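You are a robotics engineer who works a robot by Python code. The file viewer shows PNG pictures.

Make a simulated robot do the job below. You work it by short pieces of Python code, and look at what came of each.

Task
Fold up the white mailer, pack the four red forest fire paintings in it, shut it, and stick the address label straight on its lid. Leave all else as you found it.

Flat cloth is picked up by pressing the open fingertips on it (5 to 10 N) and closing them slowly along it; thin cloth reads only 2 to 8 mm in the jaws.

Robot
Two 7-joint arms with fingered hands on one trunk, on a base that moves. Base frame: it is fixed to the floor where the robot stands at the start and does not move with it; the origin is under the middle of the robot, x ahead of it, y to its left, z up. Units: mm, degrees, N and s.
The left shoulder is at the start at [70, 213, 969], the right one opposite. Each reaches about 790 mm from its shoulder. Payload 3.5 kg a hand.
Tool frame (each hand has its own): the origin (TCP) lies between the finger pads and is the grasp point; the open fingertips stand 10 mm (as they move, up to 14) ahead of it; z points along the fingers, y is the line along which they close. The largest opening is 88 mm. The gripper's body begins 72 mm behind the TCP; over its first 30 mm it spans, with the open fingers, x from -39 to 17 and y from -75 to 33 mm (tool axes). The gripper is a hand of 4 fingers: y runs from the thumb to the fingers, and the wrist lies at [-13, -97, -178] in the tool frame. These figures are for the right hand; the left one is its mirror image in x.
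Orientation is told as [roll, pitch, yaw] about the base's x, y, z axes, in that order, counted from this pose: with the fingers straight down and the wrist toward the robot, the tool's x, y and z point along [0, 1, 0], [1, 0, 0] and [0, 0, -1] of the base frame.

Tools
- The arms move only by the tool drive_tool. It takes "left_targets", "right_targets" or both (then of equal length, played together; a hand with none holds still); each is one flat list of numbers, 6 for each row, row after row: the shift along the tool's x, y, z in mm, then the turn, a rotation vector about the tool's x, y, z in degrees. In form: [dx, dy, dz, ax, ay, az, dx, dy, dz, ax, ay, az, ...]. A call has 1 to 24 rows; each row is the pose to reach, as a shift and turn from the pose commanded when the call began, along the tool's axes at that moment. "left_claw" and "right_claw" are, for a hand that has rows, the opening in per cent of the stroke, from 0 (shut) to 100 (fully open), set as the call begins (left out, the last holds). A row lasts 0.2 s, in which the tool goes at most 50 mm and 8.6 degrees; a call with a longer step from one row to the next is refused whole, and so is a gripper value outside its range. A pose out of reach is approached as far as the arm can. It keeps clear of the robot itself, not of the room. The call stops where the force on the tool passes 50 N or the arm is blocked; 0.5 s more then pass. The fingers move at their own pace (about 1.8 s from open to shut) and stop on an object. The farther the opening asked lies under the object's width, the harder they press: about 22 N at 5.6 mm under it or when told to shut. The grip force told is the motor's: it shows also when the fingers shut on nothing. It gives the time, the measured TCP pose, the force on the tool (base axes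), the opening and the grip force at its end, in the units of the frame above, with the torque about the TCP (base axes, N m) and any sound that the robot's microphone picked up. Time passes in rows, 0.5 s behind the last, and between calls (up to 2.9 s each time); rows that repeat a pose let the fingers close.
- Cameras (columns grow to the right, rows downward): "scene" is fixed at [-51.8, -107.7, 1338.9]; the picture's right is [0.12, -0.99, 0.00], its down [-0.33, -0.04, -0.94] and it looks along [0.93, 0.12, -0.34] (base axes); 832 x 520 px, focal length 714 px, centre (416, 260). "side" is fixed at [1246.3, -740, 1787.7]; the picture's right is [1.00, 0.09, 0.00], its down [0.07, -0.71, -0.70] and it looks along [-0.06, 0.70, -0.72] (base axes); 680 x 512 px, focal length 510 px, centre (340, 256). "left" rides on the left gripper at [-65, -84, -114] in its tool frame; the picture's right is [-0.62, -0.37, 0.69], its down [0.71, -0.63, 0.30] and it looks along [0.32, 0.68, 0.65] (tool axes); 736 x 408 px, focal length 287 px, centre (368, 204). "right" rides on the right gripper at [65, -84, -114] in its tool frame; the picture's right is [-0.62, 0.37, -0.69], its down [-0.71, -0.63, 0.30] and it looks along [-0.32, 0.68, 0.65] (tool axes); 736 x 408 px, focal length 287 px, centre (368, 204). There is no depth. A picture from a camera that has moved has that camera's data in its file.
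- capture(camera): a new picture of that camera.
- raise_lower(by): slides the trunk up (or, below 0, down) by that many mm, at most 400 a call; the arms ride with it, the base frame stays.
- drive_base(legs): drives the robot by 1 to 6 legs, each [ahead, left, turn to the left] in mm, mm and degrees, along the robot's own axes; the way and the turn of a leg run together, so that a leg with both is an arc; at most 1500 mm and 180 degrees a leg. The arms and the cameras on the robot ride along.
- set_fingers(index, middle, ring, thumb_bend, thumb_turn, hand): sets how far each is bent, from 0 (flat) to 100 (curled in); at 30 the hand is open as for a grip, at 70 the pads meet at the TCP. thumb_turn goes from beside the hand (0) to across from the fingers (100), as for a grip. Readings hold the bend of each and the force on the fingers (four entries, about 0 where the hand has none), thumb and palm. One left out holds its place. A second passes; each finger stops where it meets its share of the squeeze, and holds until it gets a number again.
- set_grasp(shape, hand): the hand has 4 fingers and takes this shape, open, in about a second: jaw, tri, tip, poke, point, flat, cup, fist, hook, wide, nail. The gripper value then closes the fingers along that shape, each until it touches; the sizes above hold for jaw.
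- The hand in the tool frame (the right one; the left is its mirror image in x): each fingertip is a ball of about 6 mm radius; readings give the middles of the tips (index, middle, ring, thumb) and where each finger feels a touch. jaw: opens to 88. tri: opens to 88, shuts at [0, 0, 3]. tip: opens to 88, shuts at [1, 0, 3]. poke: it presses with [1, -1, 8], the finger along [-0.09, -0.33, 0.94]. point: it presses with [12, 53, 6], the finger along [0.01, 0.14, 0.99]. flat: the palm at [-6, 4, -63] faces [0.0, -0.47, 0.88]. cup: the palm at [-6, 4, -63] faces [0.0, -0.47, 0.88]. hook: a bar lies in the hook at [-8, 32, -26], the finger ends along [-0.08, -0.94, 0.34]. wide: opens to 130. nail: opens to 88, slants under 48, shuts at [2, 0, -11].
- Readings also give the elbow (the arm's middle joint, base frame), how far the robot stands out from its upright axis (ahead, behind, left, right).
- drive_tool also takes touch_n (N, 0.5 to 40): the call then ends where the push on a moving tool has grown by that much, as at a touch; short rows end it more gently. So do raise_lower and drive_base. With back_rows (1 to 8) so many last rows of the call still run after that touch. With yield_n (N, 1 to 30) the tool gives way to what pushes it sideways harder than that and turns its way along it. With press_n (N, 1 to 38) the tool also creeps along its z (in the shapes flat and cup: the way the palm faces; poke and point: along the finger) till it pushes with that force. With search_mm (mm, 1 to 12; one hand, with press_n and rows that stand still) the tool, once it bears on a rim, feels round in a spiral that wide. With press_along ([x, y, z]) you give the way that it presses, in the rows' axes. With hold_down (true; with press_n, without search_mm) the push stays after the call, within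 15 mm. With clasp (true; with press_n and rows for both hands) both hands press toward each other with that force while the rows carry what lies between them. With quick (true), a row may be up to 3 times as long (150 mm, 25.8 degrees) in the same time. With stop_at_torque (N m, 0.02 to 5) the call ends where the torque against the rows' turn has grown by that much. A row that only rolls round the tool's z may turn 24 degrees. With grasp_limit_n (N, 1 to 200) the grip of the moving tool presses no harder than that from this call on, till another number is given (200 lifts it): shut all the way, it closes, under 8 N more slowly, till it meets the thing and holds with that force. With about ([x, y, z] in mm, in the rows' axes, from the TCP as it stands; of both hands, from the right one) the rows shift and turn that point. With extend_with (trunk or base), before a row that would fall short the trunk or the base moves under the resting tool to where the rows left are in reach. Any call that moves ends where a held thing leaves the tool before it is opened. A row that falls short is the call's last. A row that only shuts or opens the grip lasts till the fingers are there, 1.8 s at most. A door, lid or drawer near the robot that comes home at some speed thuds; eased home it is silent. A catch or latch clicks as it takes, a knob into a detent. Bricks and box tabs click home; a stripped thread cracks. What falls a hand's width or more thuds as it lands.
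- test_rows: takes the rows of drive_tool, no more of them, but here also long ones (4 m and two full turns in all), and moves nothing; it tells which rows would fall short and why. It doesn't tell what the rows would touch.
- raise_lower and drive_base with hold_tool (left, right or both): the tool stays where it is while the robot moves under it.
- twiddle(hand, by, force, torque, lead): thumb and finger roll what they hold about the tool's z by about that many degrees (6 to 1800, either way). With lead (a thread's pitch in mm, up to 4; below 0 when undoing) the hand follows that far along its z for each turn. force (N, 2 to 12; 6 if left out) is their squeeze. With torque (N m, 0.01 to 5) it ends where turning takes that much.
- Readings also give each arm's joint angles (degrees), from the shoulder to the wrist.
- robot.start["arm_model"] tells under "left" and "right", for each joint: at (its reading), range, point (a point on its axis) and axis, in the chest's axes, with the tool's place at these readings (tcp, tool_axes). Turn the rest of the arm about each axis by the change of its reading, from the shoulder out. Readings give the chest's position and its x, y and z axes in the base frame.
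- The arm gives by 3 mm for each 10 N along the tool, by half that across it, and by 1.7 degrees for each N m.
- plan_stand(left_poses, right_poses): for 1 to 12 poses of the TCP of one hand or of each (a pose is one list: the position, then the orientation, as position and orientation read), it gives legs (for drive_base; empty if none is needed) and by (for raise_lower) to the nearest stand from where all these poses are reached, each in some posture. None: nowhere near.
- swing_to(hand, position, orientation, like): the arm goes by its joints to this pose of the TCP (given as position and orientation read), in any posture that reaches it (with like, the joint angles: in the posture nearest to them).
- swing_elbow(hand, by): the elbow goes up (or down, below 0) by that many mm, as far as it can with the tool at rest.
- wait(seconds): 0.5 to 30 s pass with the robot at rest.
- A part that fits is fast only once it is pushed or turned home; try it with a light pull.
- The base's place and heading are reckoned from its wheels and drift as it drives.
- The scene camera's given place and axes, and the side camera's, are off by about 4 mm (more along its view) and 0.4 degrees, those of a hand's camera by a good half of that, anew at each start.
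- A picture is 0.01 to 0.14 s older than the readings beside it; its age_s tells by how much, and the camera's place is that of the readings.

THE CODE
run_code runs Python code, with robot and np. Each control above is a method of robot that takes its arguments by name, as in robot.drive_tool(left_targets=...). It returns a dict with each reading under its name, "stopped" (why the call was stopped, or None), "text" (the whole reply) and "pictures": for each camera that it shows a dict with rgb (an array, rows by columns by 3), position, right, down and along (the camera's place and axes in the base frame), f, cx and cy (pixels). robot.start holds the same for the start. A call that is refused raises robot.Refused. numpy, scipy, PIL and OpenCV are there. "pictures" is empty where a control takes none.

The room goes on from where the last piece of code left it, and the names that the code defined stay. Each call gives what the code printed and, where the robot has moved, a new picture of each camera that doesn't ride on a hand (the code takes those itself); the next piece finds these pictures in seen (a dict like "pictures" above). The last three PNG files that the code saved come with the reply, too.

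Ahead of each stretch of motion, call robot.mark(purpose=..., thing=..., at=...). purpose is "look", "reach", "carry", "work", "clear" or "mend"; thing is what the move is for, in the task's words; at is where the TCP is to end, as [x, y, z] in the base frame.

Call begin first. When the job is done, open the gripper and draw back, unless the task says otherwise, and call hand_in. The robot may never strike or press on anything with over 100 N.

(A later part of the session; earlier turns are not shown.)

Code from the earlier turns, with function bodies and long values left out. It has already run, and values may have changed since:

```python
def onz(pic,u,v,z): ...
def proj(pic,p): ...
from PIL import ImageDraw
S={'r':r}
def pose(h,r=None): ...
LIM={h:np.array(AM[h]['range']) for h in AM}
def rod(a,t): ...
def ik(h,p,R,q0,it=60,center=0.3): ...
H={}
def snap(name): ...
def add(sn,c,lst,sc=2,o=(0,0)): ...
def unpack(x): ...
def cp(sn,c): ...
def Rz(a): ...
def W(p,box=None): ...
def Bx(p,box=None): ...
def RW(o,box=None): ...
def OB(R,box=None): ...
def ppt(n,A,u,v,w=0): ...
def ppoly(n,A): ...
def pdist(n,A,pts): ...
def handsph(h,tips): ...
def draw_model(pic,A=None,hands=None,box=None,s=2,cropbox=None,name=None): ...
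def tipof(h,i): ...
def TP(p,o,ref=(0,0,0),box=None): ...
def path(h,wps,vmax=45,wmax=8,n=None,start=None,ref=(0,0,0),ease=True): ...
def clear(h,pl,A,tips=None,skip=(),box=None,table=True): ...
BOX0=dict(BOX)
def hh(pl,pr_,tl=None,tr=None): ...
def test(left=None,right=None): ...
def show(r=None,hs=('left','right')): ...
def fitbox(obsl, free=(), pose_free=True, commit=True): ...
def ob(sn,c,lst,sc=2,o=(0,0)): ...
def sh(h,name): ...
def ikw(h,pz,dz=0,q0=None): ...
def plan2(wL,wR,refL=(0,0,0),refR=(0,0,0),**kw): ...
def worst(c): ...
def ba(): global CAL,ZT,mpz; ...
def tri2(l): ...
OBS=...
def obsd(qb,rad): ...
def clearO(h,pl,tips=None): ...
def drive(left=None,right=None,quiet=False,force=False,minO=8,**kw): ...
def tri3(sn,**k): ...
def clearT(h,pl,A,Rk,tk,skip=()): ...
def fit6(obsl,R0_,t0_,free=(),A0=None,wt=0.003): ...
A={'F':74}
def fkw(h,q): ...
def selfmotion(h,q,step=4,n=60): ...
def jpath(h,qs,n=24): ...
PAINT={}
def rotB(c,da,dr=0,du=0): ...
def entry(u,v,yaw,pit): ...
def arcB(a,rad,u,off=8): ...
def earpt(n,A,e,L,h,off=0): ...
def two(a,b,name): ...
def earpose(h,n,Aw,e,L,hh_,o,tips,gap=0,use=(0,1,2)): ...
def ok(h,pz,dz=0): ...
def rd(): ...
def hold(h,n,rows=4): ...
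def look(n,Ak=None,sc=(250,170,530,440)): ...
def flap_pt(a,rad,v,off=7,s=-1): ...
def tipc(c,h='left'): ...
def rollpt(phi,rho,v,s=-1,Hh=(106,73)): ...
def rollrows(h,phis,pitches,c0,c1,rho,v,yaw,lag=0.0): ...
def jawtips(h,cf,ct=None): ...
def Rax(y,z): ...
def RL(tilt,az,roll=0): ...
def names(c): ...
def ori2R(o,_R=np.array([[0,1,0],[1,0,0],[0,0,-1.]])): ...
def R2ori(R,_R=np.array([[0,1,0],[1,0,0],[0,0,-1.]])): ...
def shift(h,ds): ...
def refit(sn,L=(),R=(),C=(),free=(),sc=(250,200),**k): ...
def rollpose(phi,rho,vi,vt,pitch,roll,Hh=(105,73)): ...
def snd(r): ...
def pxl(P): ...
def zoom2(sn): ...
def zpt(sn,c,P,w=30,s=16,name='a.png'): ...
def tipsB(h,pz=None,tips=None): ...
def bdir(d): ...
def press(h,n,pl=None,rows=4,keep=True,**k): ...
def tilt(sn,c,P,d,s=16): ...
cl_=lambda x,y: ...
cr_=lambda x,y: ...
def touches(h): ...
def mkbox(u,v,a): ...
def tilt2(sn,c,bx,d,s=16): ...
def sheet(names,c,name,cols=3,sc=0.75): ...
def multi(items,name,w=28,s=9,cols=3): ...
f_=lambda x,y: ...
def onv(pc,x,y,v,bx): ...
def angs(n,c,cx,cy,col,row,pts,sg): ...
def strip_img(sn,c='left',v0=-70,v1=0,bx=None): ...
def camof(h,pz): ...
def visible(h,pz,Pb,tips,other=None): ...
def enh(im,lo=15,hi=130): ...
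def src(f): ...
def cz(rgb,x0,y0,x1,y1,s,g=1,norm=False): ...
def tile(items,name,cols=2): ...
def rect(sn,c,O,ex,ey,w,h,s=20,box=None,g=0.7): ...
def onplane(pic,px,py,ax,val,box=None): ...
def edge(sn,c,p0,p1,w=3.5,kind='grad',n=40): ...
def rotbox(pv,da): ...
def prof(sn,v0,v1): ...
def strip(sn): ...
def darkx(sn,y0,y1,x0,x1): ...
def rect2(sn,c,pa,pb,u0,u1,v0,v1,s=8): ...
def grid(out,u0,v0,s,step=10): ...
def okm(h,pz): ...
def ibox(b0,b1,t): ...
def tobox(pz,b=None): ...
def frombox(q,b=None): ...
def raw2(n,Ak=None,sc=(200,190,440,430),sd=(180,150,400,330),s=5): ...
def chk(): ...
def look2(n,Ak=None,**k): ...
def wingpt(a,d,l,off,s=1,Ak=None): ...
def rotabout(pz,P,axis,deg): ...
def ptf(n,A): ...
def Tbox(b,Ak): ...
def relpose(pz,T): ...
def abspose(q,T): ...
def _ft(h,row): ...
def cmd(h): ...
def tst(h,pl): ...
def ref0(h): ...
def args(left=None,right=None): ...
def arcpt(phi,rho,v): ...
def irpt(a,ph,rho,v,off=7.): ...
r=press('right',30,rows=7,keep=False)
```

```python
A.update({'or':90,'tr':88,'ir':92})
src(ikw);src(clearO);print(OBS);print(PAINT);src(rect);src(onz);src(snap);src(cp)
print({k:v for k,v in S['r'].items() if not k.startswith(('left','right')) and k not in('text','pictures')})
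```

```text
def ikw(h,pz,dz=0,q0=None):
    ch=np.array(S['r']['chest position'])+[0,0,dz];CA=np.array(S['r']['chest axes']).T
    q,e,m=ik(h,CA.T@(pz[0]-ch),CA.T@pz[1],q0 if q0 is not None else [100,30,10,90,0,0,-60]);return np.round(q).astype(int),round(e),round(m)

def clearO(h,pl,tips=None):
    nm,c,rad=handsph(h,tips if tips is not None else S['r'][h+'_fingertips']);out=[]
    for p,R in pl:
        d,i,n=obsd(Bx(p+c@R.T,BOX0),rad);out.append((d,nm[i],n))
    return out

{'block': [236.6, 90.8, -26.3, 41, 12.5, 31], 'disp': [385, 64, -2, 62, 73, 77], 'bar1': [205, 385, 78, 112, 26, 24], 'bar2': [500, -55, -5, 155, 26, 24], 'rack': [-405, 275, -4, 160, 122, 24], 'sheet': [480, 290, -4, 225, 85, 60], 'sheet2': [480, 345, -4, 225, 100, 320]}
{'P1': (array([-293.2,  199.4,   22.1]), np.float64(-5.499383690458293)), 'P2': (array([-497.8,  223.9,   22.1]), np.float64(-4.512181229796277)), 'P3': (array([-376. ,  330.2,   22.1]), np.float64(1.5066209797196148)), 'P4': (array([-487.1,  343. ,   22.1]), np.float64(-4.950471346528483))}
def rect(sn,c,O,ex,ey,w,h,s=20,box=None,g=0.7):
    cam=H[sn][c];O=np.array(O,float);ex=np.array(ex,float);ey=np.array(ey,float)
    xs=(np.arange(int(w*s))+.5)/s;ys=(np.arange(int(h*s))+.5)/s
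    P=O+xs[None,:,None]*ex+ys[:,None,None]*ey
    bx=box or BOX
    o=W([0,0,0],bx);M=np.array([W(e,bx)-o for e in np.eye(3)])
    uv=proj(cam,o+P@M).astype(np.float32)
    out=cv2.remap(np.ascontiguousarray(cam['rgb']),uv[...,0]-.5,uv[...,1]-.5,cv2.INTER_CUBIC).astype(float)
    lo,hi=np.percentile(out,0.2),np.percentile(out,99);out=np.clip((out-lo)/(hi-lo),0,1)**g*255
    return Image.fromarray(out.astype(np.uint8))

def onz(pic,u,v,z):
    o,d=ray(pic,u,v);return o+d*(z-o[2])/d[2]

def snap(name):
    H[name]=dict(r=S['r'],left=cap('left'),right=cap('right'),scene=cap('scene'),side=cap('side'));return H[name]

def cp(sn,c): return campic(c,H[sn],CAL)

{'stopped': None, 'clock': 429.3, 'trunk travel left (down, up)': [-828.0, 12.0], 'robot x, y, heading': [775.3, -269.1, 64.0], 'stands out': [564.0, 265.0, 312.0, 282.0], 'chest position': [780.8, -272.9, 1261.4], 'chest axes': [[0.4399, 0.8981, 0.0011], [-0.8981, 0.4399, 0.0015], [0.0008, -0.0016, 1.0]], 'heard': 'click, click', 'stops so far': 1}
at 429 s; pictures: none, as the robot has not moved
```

```python
snap('i0')
draw_model(cp('i0','scene'),None,s=7,cropbox=(0,300,240,470),name='a.png')
draw_model(cp('i0','side'),None,s=10,cropbox=(170,135,280,225),name='c.png')
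for nm,(c,a) in PAINT.items():
    for ori,lab in (((0,0,-90+a),'side'),((-15,0,-90+a),'lean-15'),((15,0,-90+a),'lean15'),((0,0,a),'fwd'),((0,0,90+a),'rev')):
        pz=TP([c[0],c[1],21],ori,box=BOX0);out=[]
        for dz in (0,-80,-160,-240):
            best=None
            for q0 in ([80,10,30,60,-20,-30,-90],[90,30,10,40,0,0,-60],[70,20,-20,50,20,0,0],[90,20,20,60,0,-30,60]):
                q,e,m=ikw('left',pz,dz,q0)
                if best is None or (e,-m)<(best[1],-best[2]):best=(q,e,m)
            out.append((best[1],best[2],int(best[0][3])))
        print(nm,lab,out)
```

```text
P1 side [(61, 5, 7), (30, 14, 16), (9, 1, 3), (1, 9, 11)]
P1 lean-15 [(251, 48, 92), (125, 2, 4), (77, 0, 2), (37, 0, 2)]
P1 lean15 [(16, 7, 9), (0, 28, 30), (0, 39, 45), (0, 40, 52)]
P1 fwd [(0, 40, 58), (0, 44, 72), (0, 45, 79), (0, 46, 82)]
P1 rev [(50, 14, 20), (0, 11, 22), (20, 0, 29), (29, 0, 36)]
P2 side [(146, 13, 15), (117, 1, 3), (223, 15, 21), (228, 0, 2)]
P2 lean-15 [(199, 29, 31), (178, 24, 29), (135, 14, 16), (156, 12, 24)]
P2 lean15 [(112, 14, 16), (83, 28, 30), (79, 41, 46), (181, 0, 4)]
P2 fwd [(1, 9, 11), (0, 46, 48), (0, 56, 58), (0, 53, 62)]
P2 rev [(45, 0, 2), (13, 5, 7), (0, 20, 26), (0, 19, 31)]
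P3 side [(252, 18, 20), (287, 54, 71), (167, 27, 29), (267, 42, 63)]
P3 lean-15 [(287, 25, 27), (378, 37, 65), (317, 1, 3), (298, 0, 2)]
P3 lean15 [(247, 0, 39), (125, 13, 15), (231, 30, 32), (158, 43, 45)]
P3 fwd [(651, 0, 2), (39, 9, 11), (33, 28, 39), (12, 5, 7)]
P3 rev [(201, 7, 39), (212, 9, 11), (128, 0, 2), (173, 3, 5)]
P4 side [(426, 10, 14), (335, 19, 29), (270, 0, 2), (233, 3, 5)]
P4 lean-15 [(343, 7, 9), (365, 22, 43), (269, 13, 21), (320, 11, 26)]
P4 lean15 [(321, 25, 27), (194, 20, 22), (172, 24, 26), (345, 0, 12)]
P4 fwd [(164, 0, 2), (96, 11, 13), (156, 20, 22), (54, 22, 24)]
P4 rev [(330, 24, 34), (264, 19, 41), (163, 19, 21), (144, 17, 35)]
at 429 s; pictures: a.png, c.png
```

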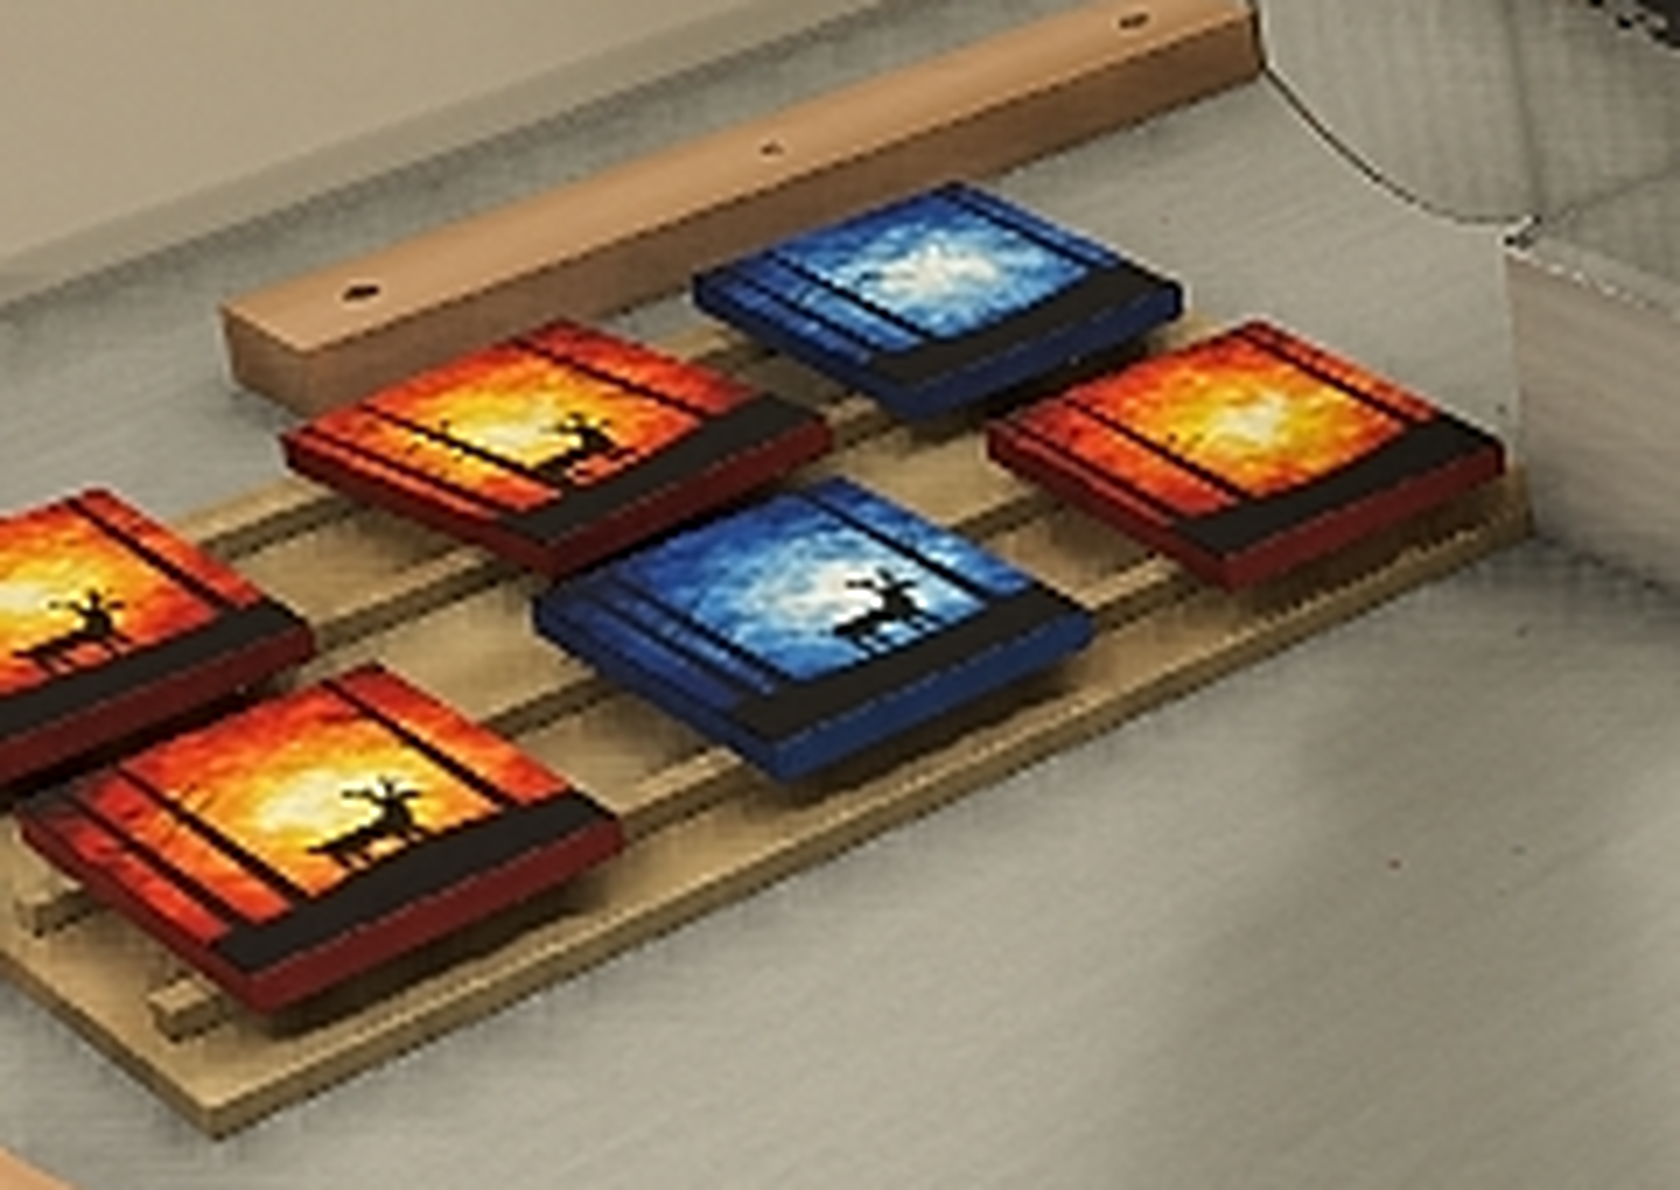

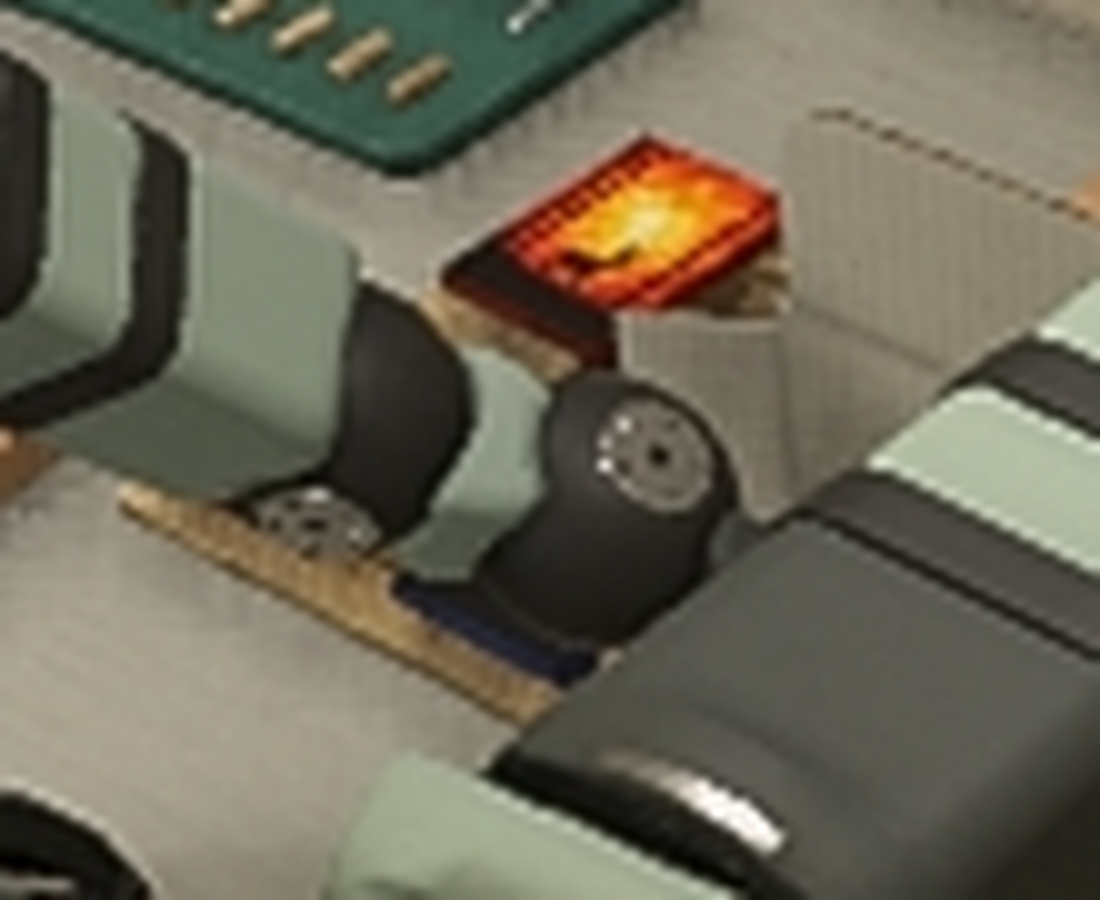

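```python
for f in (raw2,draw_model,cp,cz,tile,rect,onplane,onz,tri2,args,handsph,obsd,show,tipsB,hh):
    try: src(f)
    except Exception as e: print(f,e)
snap('j0')
from PIL import Image
Image.fromarray(H['j0']['scene']['rgb']).resize((1664,1040),Image.LANCZOS).save('a.png')
Image.fromarray(H['j0']['side']['rgb']).resize((1360,1024),Image.LANCZOS).save('c.png')
show(S['r'])
```

```text
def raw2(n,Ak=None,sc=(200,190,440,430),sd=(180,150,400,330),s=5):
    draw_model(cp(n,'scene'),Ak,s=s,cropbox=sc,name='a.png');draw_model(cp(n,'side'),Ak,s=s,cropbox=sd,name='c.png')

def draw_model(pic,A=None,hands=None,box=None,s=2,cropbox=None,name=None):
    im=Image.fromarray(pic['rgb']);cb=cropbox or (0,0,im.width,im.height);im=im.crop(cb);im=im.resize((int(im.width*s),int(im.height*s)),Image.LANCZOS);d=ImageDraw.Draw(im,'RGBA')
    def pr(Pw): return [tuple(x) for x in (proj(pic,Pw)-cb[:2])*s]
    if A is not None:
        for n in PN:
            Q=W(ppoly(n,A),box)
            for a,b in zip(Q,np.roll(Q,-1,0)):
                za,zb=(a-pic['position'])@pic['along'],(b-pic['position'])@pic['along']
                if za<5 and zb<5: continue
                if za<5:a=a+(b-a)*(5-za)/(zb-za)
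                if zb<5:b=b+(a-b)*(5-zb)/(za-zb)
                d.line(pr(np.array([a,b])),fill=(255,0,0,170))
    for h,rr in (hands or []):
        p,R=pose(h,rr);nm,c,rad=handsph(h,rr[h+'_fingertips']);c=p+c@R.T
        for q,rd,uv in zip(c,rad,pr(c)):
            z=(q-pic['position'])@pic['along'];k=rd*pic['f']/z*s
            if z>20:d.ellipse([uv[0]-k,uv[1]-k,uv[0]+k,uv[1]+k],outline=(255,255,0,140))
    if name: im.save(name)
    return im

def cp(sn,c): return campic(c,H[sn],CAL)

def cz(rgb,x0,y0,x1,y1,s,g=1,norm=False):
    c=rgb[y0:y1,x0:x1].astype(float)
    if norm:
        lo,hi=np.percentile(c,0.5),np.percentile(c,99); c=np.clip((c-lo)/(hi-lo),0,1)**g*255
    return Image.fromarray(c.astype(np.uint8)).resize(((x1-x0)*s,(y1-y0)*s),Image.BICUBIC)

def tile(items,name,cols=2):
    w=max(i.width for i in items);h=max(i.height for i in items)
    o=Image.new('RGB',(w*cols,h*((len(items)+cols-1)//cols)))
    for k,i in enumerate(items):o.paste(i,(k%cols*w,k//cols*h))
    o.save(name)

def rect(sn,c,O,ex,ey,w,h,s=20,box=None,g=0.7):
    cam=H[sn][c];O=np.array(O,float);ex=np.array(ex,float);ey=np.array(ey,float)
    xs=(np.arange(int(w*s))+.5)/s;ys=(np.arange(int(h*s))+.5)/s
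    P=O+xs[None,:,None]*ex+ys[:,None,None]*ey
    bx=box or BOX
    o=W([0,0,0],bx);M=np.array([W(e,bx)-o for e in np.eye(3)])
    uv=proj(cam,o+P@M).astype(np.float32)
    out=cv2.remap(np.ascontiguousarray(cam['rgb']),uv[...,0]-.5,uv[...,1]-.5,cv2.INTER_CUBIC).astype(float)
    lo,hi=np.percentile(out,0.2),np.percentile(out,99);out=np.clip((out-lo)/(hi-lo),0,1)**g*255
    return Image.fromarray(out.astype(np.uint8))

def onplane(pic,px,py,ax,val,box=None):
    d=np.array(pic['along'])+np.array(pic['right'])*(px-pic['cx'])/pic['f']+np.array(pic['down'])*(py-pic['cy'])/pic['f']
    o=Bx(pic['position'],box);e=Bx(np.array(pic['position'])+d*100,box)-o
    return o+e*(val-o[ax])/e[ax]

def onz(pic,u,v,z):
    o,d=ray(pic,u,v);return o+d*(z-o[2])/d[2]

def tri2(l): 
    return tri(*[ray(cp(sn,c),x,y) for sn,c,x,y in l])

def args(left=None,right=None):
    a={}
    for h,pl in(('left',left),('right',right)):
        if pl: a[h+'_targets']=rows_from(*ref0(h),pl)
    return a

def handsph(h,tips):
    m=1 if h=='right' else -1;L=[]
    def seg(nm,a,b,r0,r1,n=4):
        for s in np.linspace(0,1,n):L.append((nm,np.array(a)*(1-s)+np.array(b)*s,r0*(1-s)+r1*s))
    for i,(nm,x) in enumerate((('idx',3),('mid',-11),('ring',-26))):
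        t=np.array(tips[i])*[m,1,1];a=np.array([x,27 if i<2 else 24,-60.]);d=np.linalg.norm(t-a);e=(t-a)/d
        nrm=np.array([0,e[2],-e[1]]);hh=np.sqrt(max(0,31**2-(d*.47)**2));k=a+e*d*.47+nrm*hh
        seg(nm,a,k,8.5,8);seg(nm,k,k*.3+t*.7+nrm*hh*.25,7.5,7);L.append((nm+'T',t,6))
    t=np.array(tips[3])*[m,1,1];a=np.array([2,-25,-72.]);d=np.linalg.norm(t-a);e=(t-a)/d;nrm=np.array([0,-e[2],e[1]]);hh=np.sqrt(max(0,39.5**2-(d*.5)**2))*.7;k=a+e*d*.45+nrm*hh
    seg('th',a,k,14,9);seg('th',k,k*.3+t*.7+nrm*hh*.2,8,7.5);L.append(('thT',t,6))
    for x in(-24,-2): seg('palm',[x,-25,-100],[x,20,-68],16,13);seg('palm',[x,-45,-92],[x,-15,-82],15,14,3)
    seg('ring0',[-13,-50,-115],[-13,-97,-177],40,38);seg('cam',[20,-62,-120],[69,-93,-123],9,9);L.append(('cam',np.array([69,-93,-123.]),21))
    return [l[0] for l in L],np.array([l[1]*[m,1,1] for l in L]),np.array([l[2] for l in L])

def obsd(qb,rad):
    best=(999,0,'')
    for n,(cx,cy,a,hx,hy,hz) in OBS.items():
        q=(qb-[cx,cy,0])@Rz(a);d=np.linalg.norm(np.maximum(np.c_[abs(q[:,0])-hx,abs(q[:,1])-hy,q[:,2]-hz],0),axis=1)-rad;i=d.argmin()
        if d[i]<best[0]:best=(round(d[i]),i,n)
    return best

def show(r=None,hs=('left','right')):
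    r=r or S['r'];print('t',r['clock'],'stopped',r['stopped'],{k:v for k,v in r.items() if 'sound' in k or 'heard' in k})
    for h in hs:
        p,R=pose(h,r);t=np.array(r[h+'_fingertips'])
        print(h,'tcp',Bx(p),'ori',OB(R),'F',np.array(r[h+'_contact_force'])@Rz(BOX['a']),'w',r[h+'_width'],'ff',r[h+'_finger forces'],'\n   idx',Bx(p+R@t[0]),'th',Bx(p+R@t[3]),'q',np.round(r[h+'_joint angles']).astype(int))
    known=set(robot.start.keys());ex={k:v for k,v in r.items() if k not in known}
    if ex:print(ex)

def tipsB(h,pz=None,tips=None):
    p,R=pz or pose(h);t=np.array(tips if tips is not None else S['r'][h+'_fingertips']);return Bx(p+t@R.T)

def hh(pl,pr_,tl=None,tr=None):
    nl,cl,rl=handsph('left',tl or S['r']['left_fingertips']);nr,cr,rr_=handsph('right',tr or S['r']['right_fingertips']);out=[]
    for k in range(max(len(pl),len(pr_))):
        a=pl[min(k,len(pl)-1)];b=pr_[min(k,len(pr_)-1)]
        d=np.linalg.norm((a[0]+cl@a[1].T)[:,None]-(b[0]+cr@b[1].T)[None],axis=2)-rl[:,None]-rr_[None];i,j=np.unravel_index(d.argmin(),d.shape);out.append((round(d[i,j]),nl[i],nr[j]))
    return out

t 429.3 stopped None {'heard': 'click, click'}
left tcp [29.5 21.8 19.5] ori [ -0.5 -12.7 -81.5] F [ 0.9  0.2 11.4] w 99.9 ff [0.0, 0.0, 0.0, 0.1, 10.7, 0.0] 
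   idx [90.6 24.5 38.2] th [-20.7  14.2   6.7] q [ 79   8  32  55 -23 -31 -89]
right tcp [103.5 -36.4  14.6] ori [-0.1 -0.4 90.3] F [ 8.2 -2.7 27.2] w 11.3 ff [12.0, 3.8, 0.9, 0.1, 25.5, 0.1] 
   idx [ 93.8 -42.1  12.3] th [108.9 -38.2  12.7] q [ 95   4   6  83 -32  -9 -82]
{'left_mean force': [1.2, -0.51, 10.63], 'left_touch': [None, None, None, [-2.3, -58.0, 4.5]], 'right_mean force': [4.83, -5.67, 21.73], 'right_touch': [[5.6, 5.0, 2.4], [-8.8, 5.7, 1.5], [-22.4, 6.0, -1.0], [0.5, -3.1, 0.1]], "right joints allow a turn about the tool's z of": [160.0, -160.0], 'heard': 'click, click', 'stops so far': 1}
at 429 s; pictures: a.png, c.png
```

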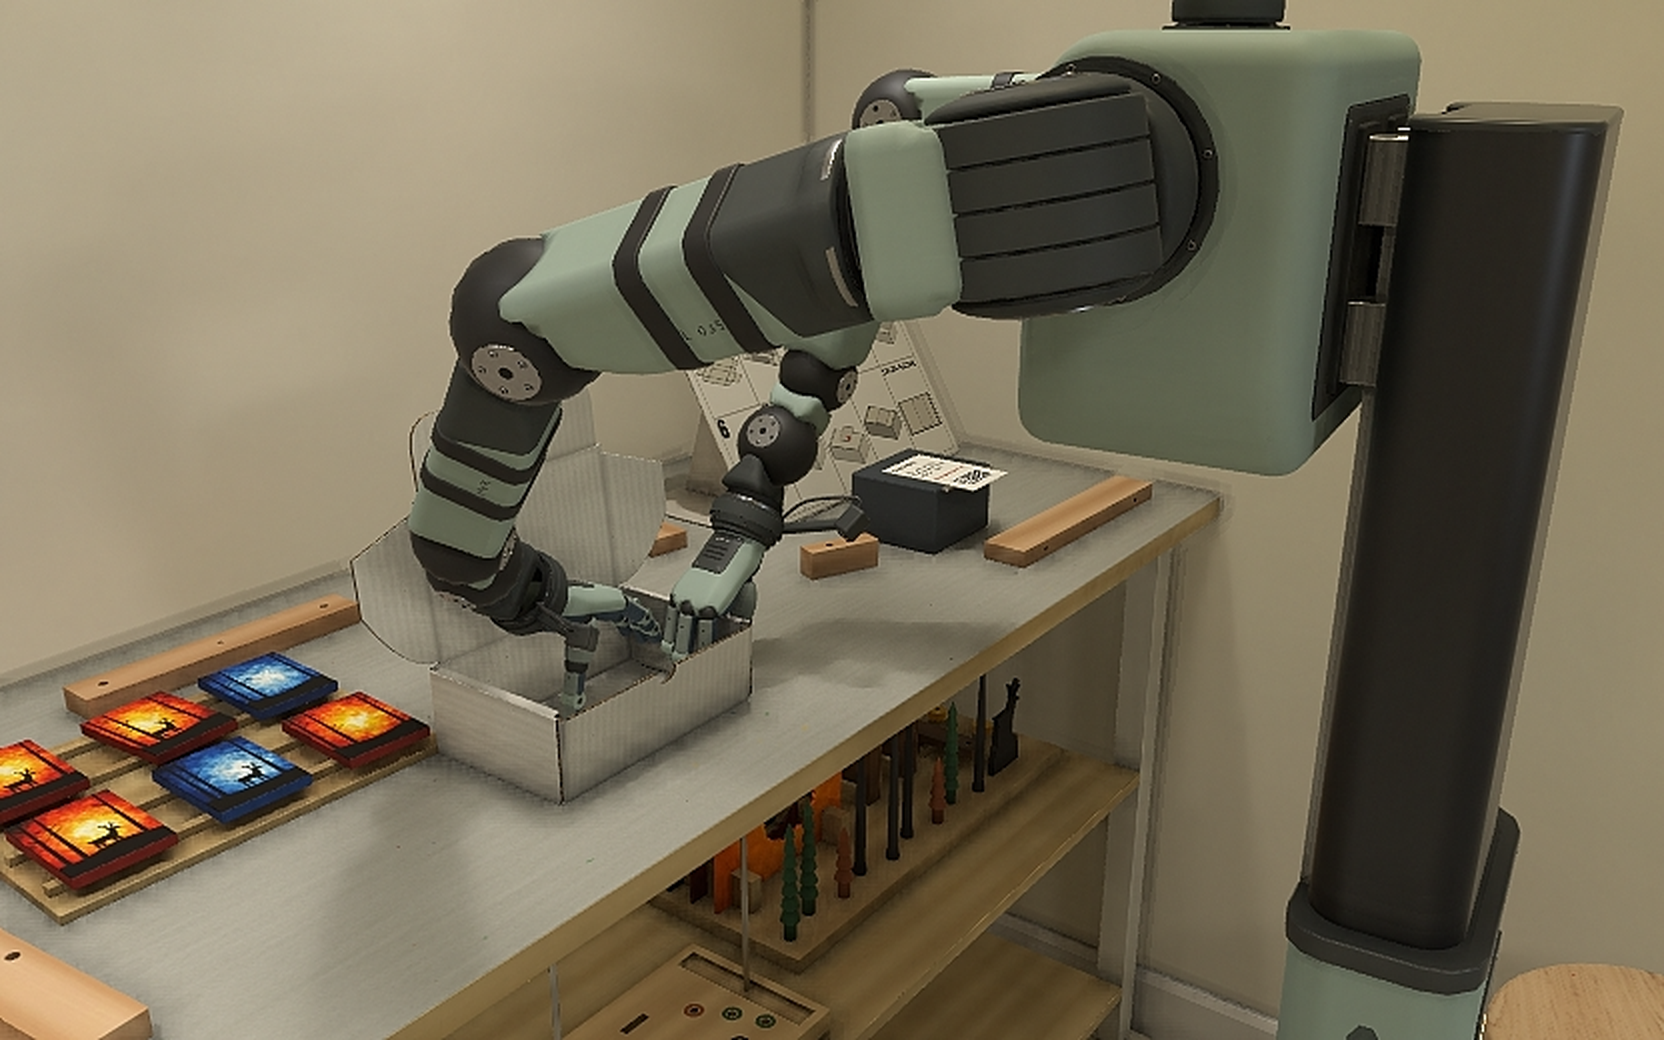

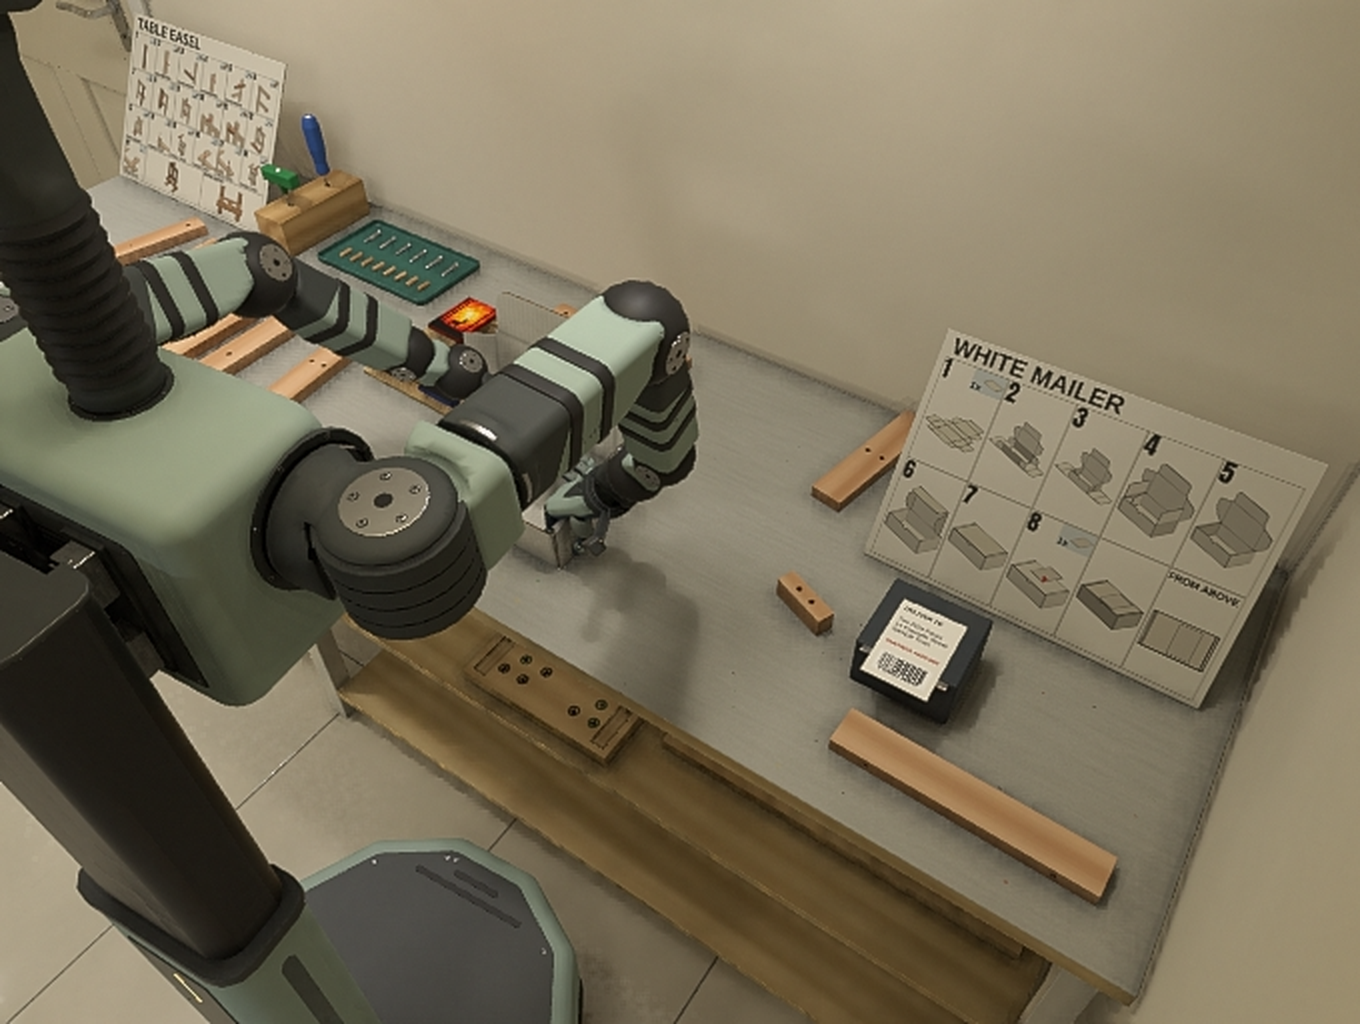

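```python
print(PAINT,OBS)
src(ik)
r=S['r'];print({k:r[k] for k in r if 'base' in k or 'stand' in k or 'chest' in k or 'trunk' in k})
pic=cp('j0','scene')
im=cz(pic['rgb'],0,280,260,480,6)
d=ImageDraw.Draw(im)
for k,(u,v,a) in (PAINT.items() if isinstance(PAINT,dict) else enumerate(PAINT)):
    Q=np.array([[u,v,22]])+np.array([[-34,-46,0],[34,-46,0],[34,46,0],[-34,46,0]])@Rz(a).T
    uv=(proj(pic,W(Q,BOX0))-[0,280])*6
    d.line([tuple(x) for x in np.r_[uv,uv[:1]]],fill=(0,255,0))
im.save('a.png')
cz(H['j0']['side']['rgb'],425,155,670,360,6).save('c.png')
```

```text
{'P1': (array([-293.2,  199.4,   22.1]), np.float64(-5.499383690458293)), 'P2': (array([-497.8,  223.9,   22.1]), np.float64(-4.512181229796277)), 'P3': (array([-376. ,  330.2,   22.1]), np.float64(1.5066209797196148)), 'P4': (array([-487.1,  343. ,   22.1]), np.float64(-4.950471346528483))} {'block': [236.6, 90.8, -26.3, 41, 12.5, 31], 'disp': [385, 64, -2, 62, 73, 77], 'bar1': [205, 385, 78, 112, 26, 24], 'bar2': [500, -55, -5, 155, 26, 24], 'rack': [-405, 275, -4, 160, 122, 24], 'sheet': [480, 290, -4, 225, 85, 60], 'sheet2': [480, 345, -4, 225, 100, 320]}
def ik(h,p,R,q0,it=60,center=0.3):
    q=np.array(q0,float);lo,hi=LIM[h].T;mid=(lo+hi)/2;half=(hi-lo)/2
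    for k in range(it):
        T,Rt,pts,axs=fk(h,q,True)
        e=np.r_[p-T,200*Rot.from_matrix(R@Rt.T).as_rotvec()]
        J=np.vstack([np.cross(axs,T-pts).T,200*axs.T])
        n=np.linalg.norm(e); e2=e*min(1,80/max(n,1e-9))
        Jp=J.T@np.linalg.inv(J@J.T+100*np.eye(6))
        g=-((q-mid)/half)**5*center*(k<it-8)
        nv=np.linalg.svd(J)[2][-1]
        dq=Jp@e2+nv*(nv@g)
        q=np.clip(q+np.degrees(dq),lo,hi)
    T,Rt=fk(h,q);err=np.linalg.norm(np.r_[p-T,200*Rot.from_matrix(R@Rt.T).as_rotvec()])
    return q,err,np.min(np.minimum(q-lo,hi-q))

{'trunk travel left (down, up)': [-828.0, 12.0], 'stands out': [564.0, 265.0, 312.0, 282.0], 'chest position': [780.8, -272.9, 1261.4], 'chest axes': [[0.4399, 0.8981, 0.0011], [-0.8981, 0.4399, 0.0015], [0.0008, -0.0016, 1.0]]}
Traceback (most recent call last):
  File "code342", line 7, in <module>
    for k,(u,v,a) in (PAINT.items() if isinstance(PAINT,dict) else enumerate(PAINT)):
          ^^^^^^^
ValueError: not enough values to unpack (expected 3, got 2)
at 429 s; pictures: none, as the robot has not moved
```

```python
pic=cp('j0','scene')
im=cz(pic['rgb'],0,280,260,480,6)
d=ImageDraw.Draw(im)
def pcorn(c,a): return np.array(c)+np.array([[-34,-46,0],[34,-46,0],[34,46,0],[-34,46,0]])@Rz(a).T
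for k,(c_,a_) in PAINT.items():
    uv=(proj(pic,W(pcorn(c_,a_),BOX0))-[0,280])*6
    d.line([tuple(x) for x in np.r_[uv,uv[:1]]],fill=(0,255,0))
im.save('a.png')
cz(H['j0']['side']['rgb'],425,155,670,360,6).save('c.png')
print(list(H.keys())[:10],len(H))
print(LIM)
for j in robot.start['arm_model']['left'] if isinstance(robot.start['arm_model']['left'],list) else [robot.start['arm_model']['left']]: print(j)
```

```text
['mid', 's1', 's2', 'a1', 'a2', 'a3', 'a4', 'a5', 'a6', 'b1'] 158
{'left': array([[ -66.,  170.],
       [ -23.,  147.],
       [-147.,  147.],
       [   2.,  144.],
       [ -84.,   84.],
       [-115.,  115.],
       [-172.,  172.]]), 'right': array([[ -66.,  170.],
       [ -23.,  147.],
       [-147.,  147.],
       [   2.,  144.],
       [ -84.,   84.],
       [-115.,  115.],
       [-172.,  172.]])}
{'at': [169.81, -20.05, -46.32, 112.34, -51.22, -27.44, 3.81], 'range': [[-66.0, 170.0], [-23.0, 147.0], [-147.0, 147.0], [2.0, 144.0], [-84.0, 84.0], [-115.0, 115.0], [-172.0, 172.0]], 'point': [[67.9, 145.4, 0.3], [67.9, 212.8, 0.3], [82.4, 182.5, 82.2], [137.2, 131.3, 276.8], [284.0, 297.8, 250.3], [349.3, 295.5, 219.3], [382.5, 295.6, 175.5]], 'axis': [[0.0, -1.0, 0.0], [-0.9846, 0.0, 0.1747], [-0.1641, 0.3428, -0.9249], [-0.6707, 0.6488, 0.3595], [0.4267, -0.0589, 0.9025], [-0.0528, -0.9978, -0.0402], [-0.6046, -0.0001, 0.7965]], 'slides': [False, False, False, False, False, False, False], 'tcp': [446.8, 283.0, 41.8], 'tool_axes': [[-0.0001, 1.0, 0.0], [1.0, 0.0001, 0.0035], [0.0035, 0.0, -1.0]]}
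at 429 s; pictures: a.png, c.png
```

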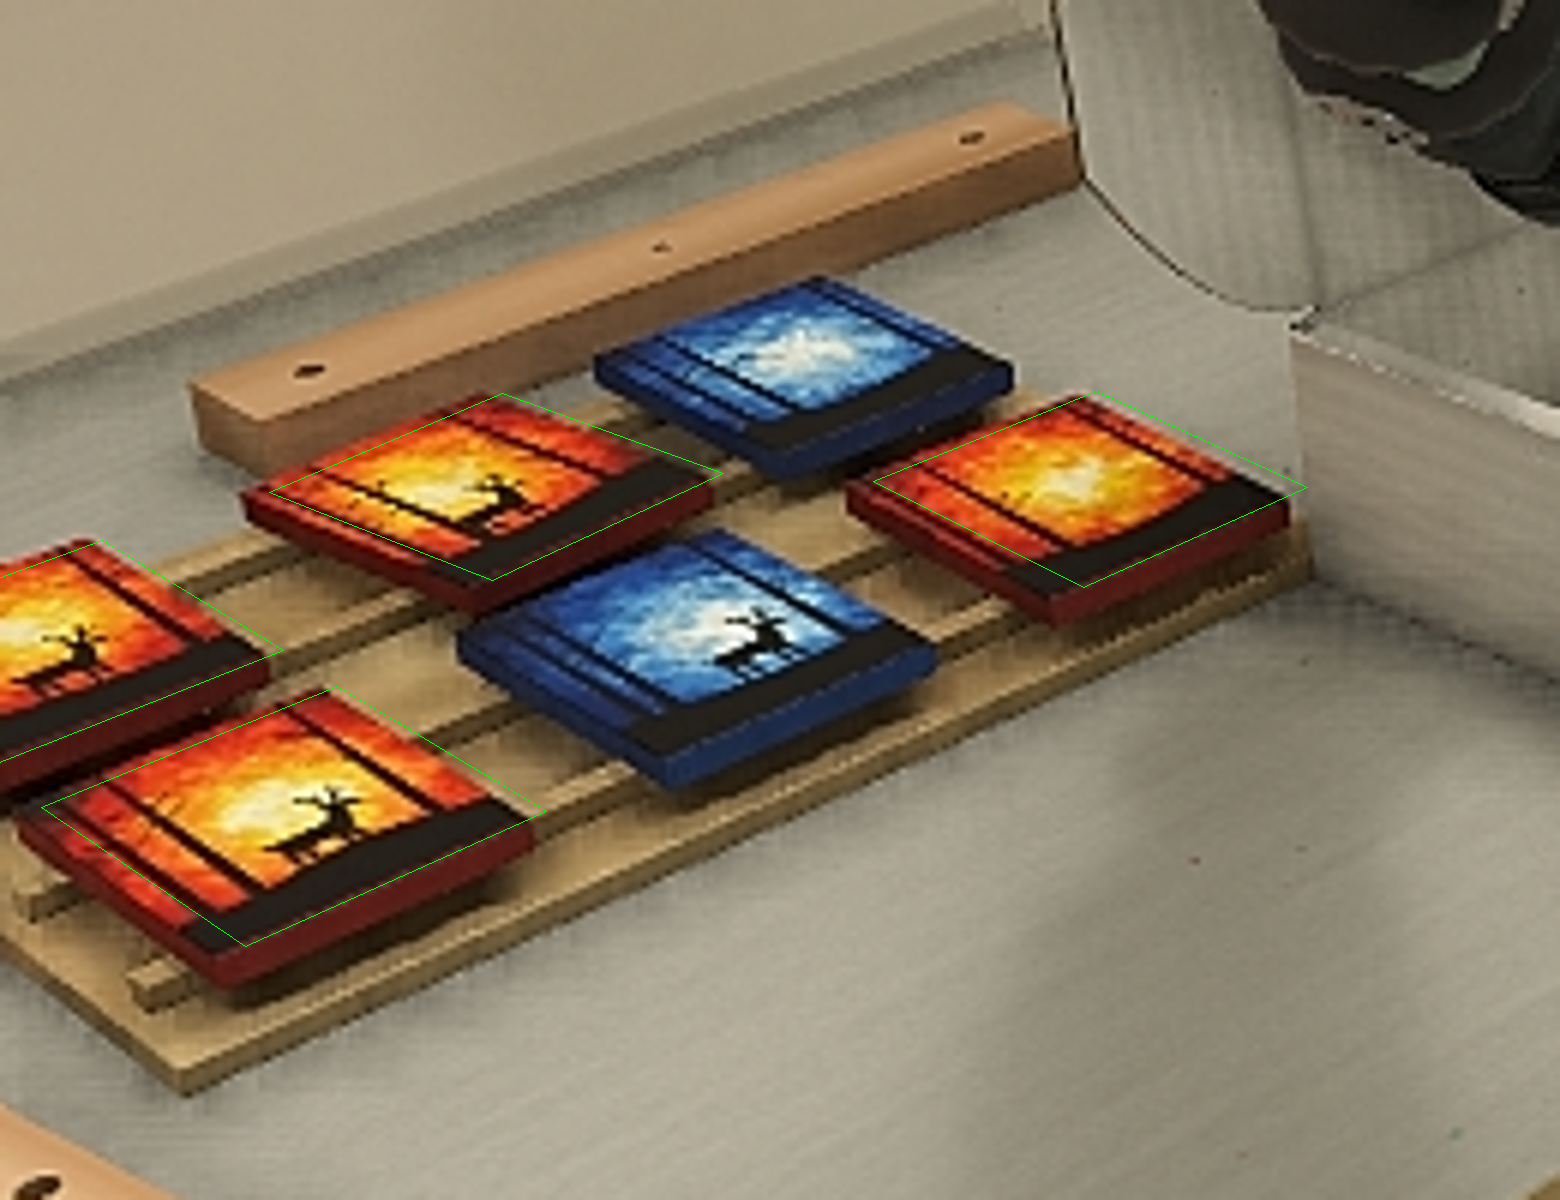

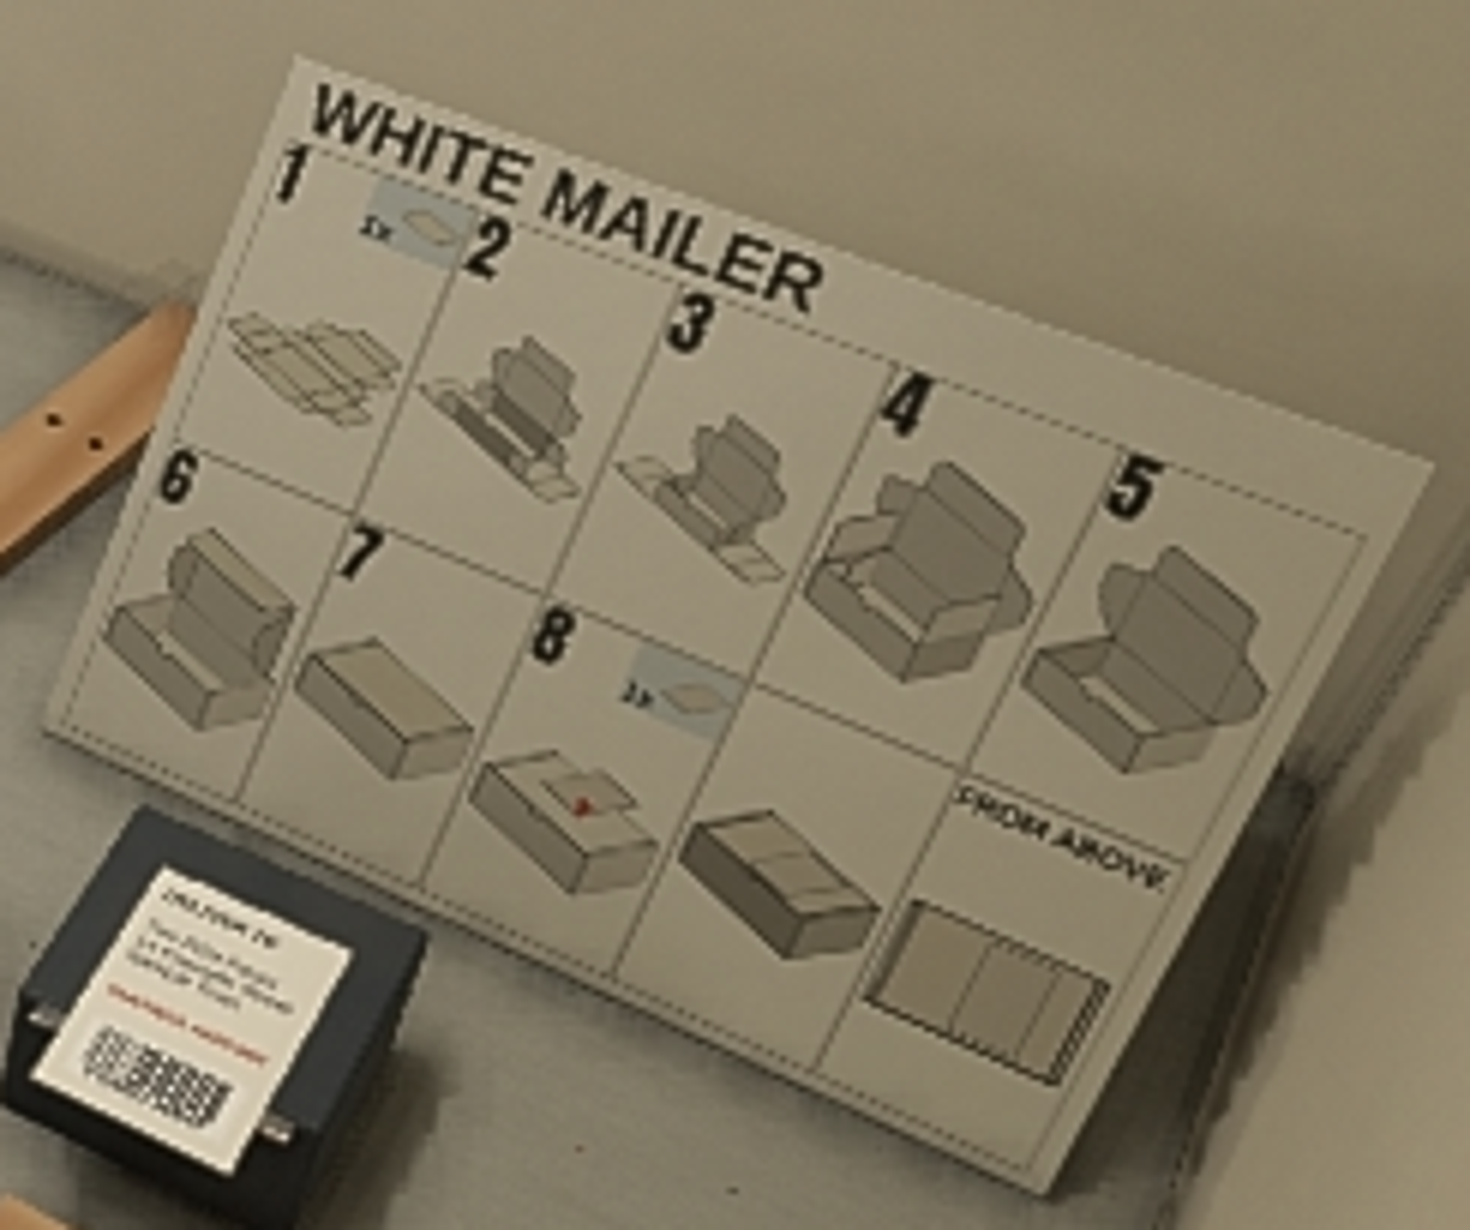

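```python
for k in PAINT: PAINT[k]=(PAINT[k][0]+np.array([-5,1,0]),PAINT[k][1])
print(Bx(np.array(S['r']['chest position']),BOX0), 64-90-BOX0['a'])
def ikv(h,pz,st,dz,q0=None):
    # st=(u,v,heading rel BOX0 +v)
    ch=W([st[0],st[1],0],BOX0);ch[2]=S['r']['chest position'][2]+dz;CA=Rz(BOX0['a']+90+st[2])
    q,e,m=ik(h,CA.T@(pz[0]-ch),CA.T@pz[1],q0 if q0 is not None else [90,20,10,70,0,0,-60]);return np.round(q).astype(int),round(e),round(m)
for st in [(-300,-400,-30),(-400,-400,-30),(-400,-400,-45),(-350,-400,-45),(-450,-400,-30),(-500,-390,-30),(-450,-390,-45),(-450,-390,-60)]:
  for dz in(-100,-200):
    out=[]
    for k,(c_,a_) in PAINT.items():
        pz=TP(c_+[0,0,-3],(0,0,-90+a_),box=BOX0);q,e,m=ikv('left',pz,st,dz);out.append((k,e,m))
    pz=TP([-90,10,6],(0,0,-90),box=BOX0);q,e,m=ikv('left',pz,st,dz);out.append(('box',e,m))
    print(st,dz,out)
poses=[]
for k,(c_,a_) in PAINT.items():
    p_,R_=TP(c_+[0,0,-3],(0,0,-90+a_),box=BOX0);poses.append(list(p_)+[0,0,-90+a_+90+BOX0['a']])
print(poses)
print(robot.plan_stand(left_poses=poses))
```

```text
[-111.5 -428.1  461.2] 2.131818594542114
(-300, -400, -30) -100 [('P1', 0, 53), ('P2', 0, 42), ('P3', 8, 2), ('P4', 145, 16), ('box', 0, 40)]
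(-300, -400, -30) -200 [('P1', 0, 42), ('P2', 0, 37), ('P3', 0, 30), ('P4', 55, 22), ('box', 0, 32)]
(-400, -400, -30) -100 [('P1', 0, 47), ('P2', 0, 46), ('P3', 12, 3), ('P4', 79, 21), ('box', 0, 30)]
(-400, -400, -30) -200 [('P1', 0, 49), ('P2', 0, 42), ('P3', 0, 27), ('P4', 15, 3), ('box', 0, 33)]
(-400, -400, -45) -100 [('P1', 0, 54), ('P2', 0, 37), ('P3', 0, 37), ('P4', 3, 9), ('box', 0, 44)]
(-400, -400, -45) -200 [('P1', 0, 36), ('P2', 0, 27), ('P3', 0, 50), ('P4', 0, 32), ('box', 0, 37)]
(-350, -400, -45) -100 [('P1', 0, 49), ('P2', 0, 34), ('P3', 0, 36), ('P4', 23, 23), ('box', 0, 35)]
(-350, -400, -45) -200 [('P1', 0, 35), ('P2', 0, 24), ('P3', 0, 49), ('P4', 0, 24), ('box', 0, 27)]
(-450, -400, -30) -100 [('P1', 0, 42), ('P2', 0, 49), ('P3', 28, 25), ('P4', 202, 0), ('box', 0, 23)]
(-450, -400, -30) -200 [('P1', 0, 45), ('P2', 0, 43), ('P3', 0, 9), ('P4', 14, 22), ('box', 0, 25)]
(-500, -390, -30) -100 [('P1', 0, 37), ('P2', 0, 53), ('P3', 87, 7), ('P4', 39, 32), ('box', 0, 11)]
(-500, -390, -30) -200 [('P1', 0, 40), ('P2', 0, 44), ('P3', 2, 9), ('P4', 3, 7), ('box', 0, 15)]
(-450, -390, -45) -100 [('P1', 0, 57), ('P2', 0, 39), ('P3', 0, 41), ('P4', 0, 28), ('box', 0, 38)]
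(-450, -390, -45) -200 [('P1', 0, 38), ('P2', 0, 29), ('P3', 0, 54), ('P4', 0, 40), ('box', 0, 42)]
(-450, -390, -60) -100 [('P1', 0, 44), ('P2', 0, 24), ('P3', 0, 49), ('P4', 0, 37), ('box', 0, 40)]
(-450, -390, -60) -200 [('P1', 0, 31), ('P2', 0, 17), ('P3', 0, 34), ('P4', 0, 26), ('box', 0, 32)]
[[np.float64(912.504106778496), np.float64(369.3531500005617), np.float64(819.2992846890154), 0, 0, np.float64(-33.6312022850004)], [np.float64(743.5935456540997), np.float64(487.41030683958996), np.float64(819.2992846890154), 0, 0, np.float64(-32.643999824338394)], [np.float64(901.0777766668095), np.float64(523.7577615836926), np.float64(819.2992846890154), 0, 0, np.float64(-26.6251976148225)], [np.float64(809.2000023312803), np.float64(587.4268886484969), np.float64(819.2992846890154), 0, 0, np.float64(-33.0822899410706)]]
{'stopped': None, 'text': 'legs: [[75.0, 300.0, 0.0], [0.0, 0.0, -60.0]]\nby: -200.0', 'legs': [[75.0, 300.0, 0.0], [0.0, 0.0, -60.0]], 'by': -200.0, 'pictures': {}}
at 429 s; pictures: scene, side
```

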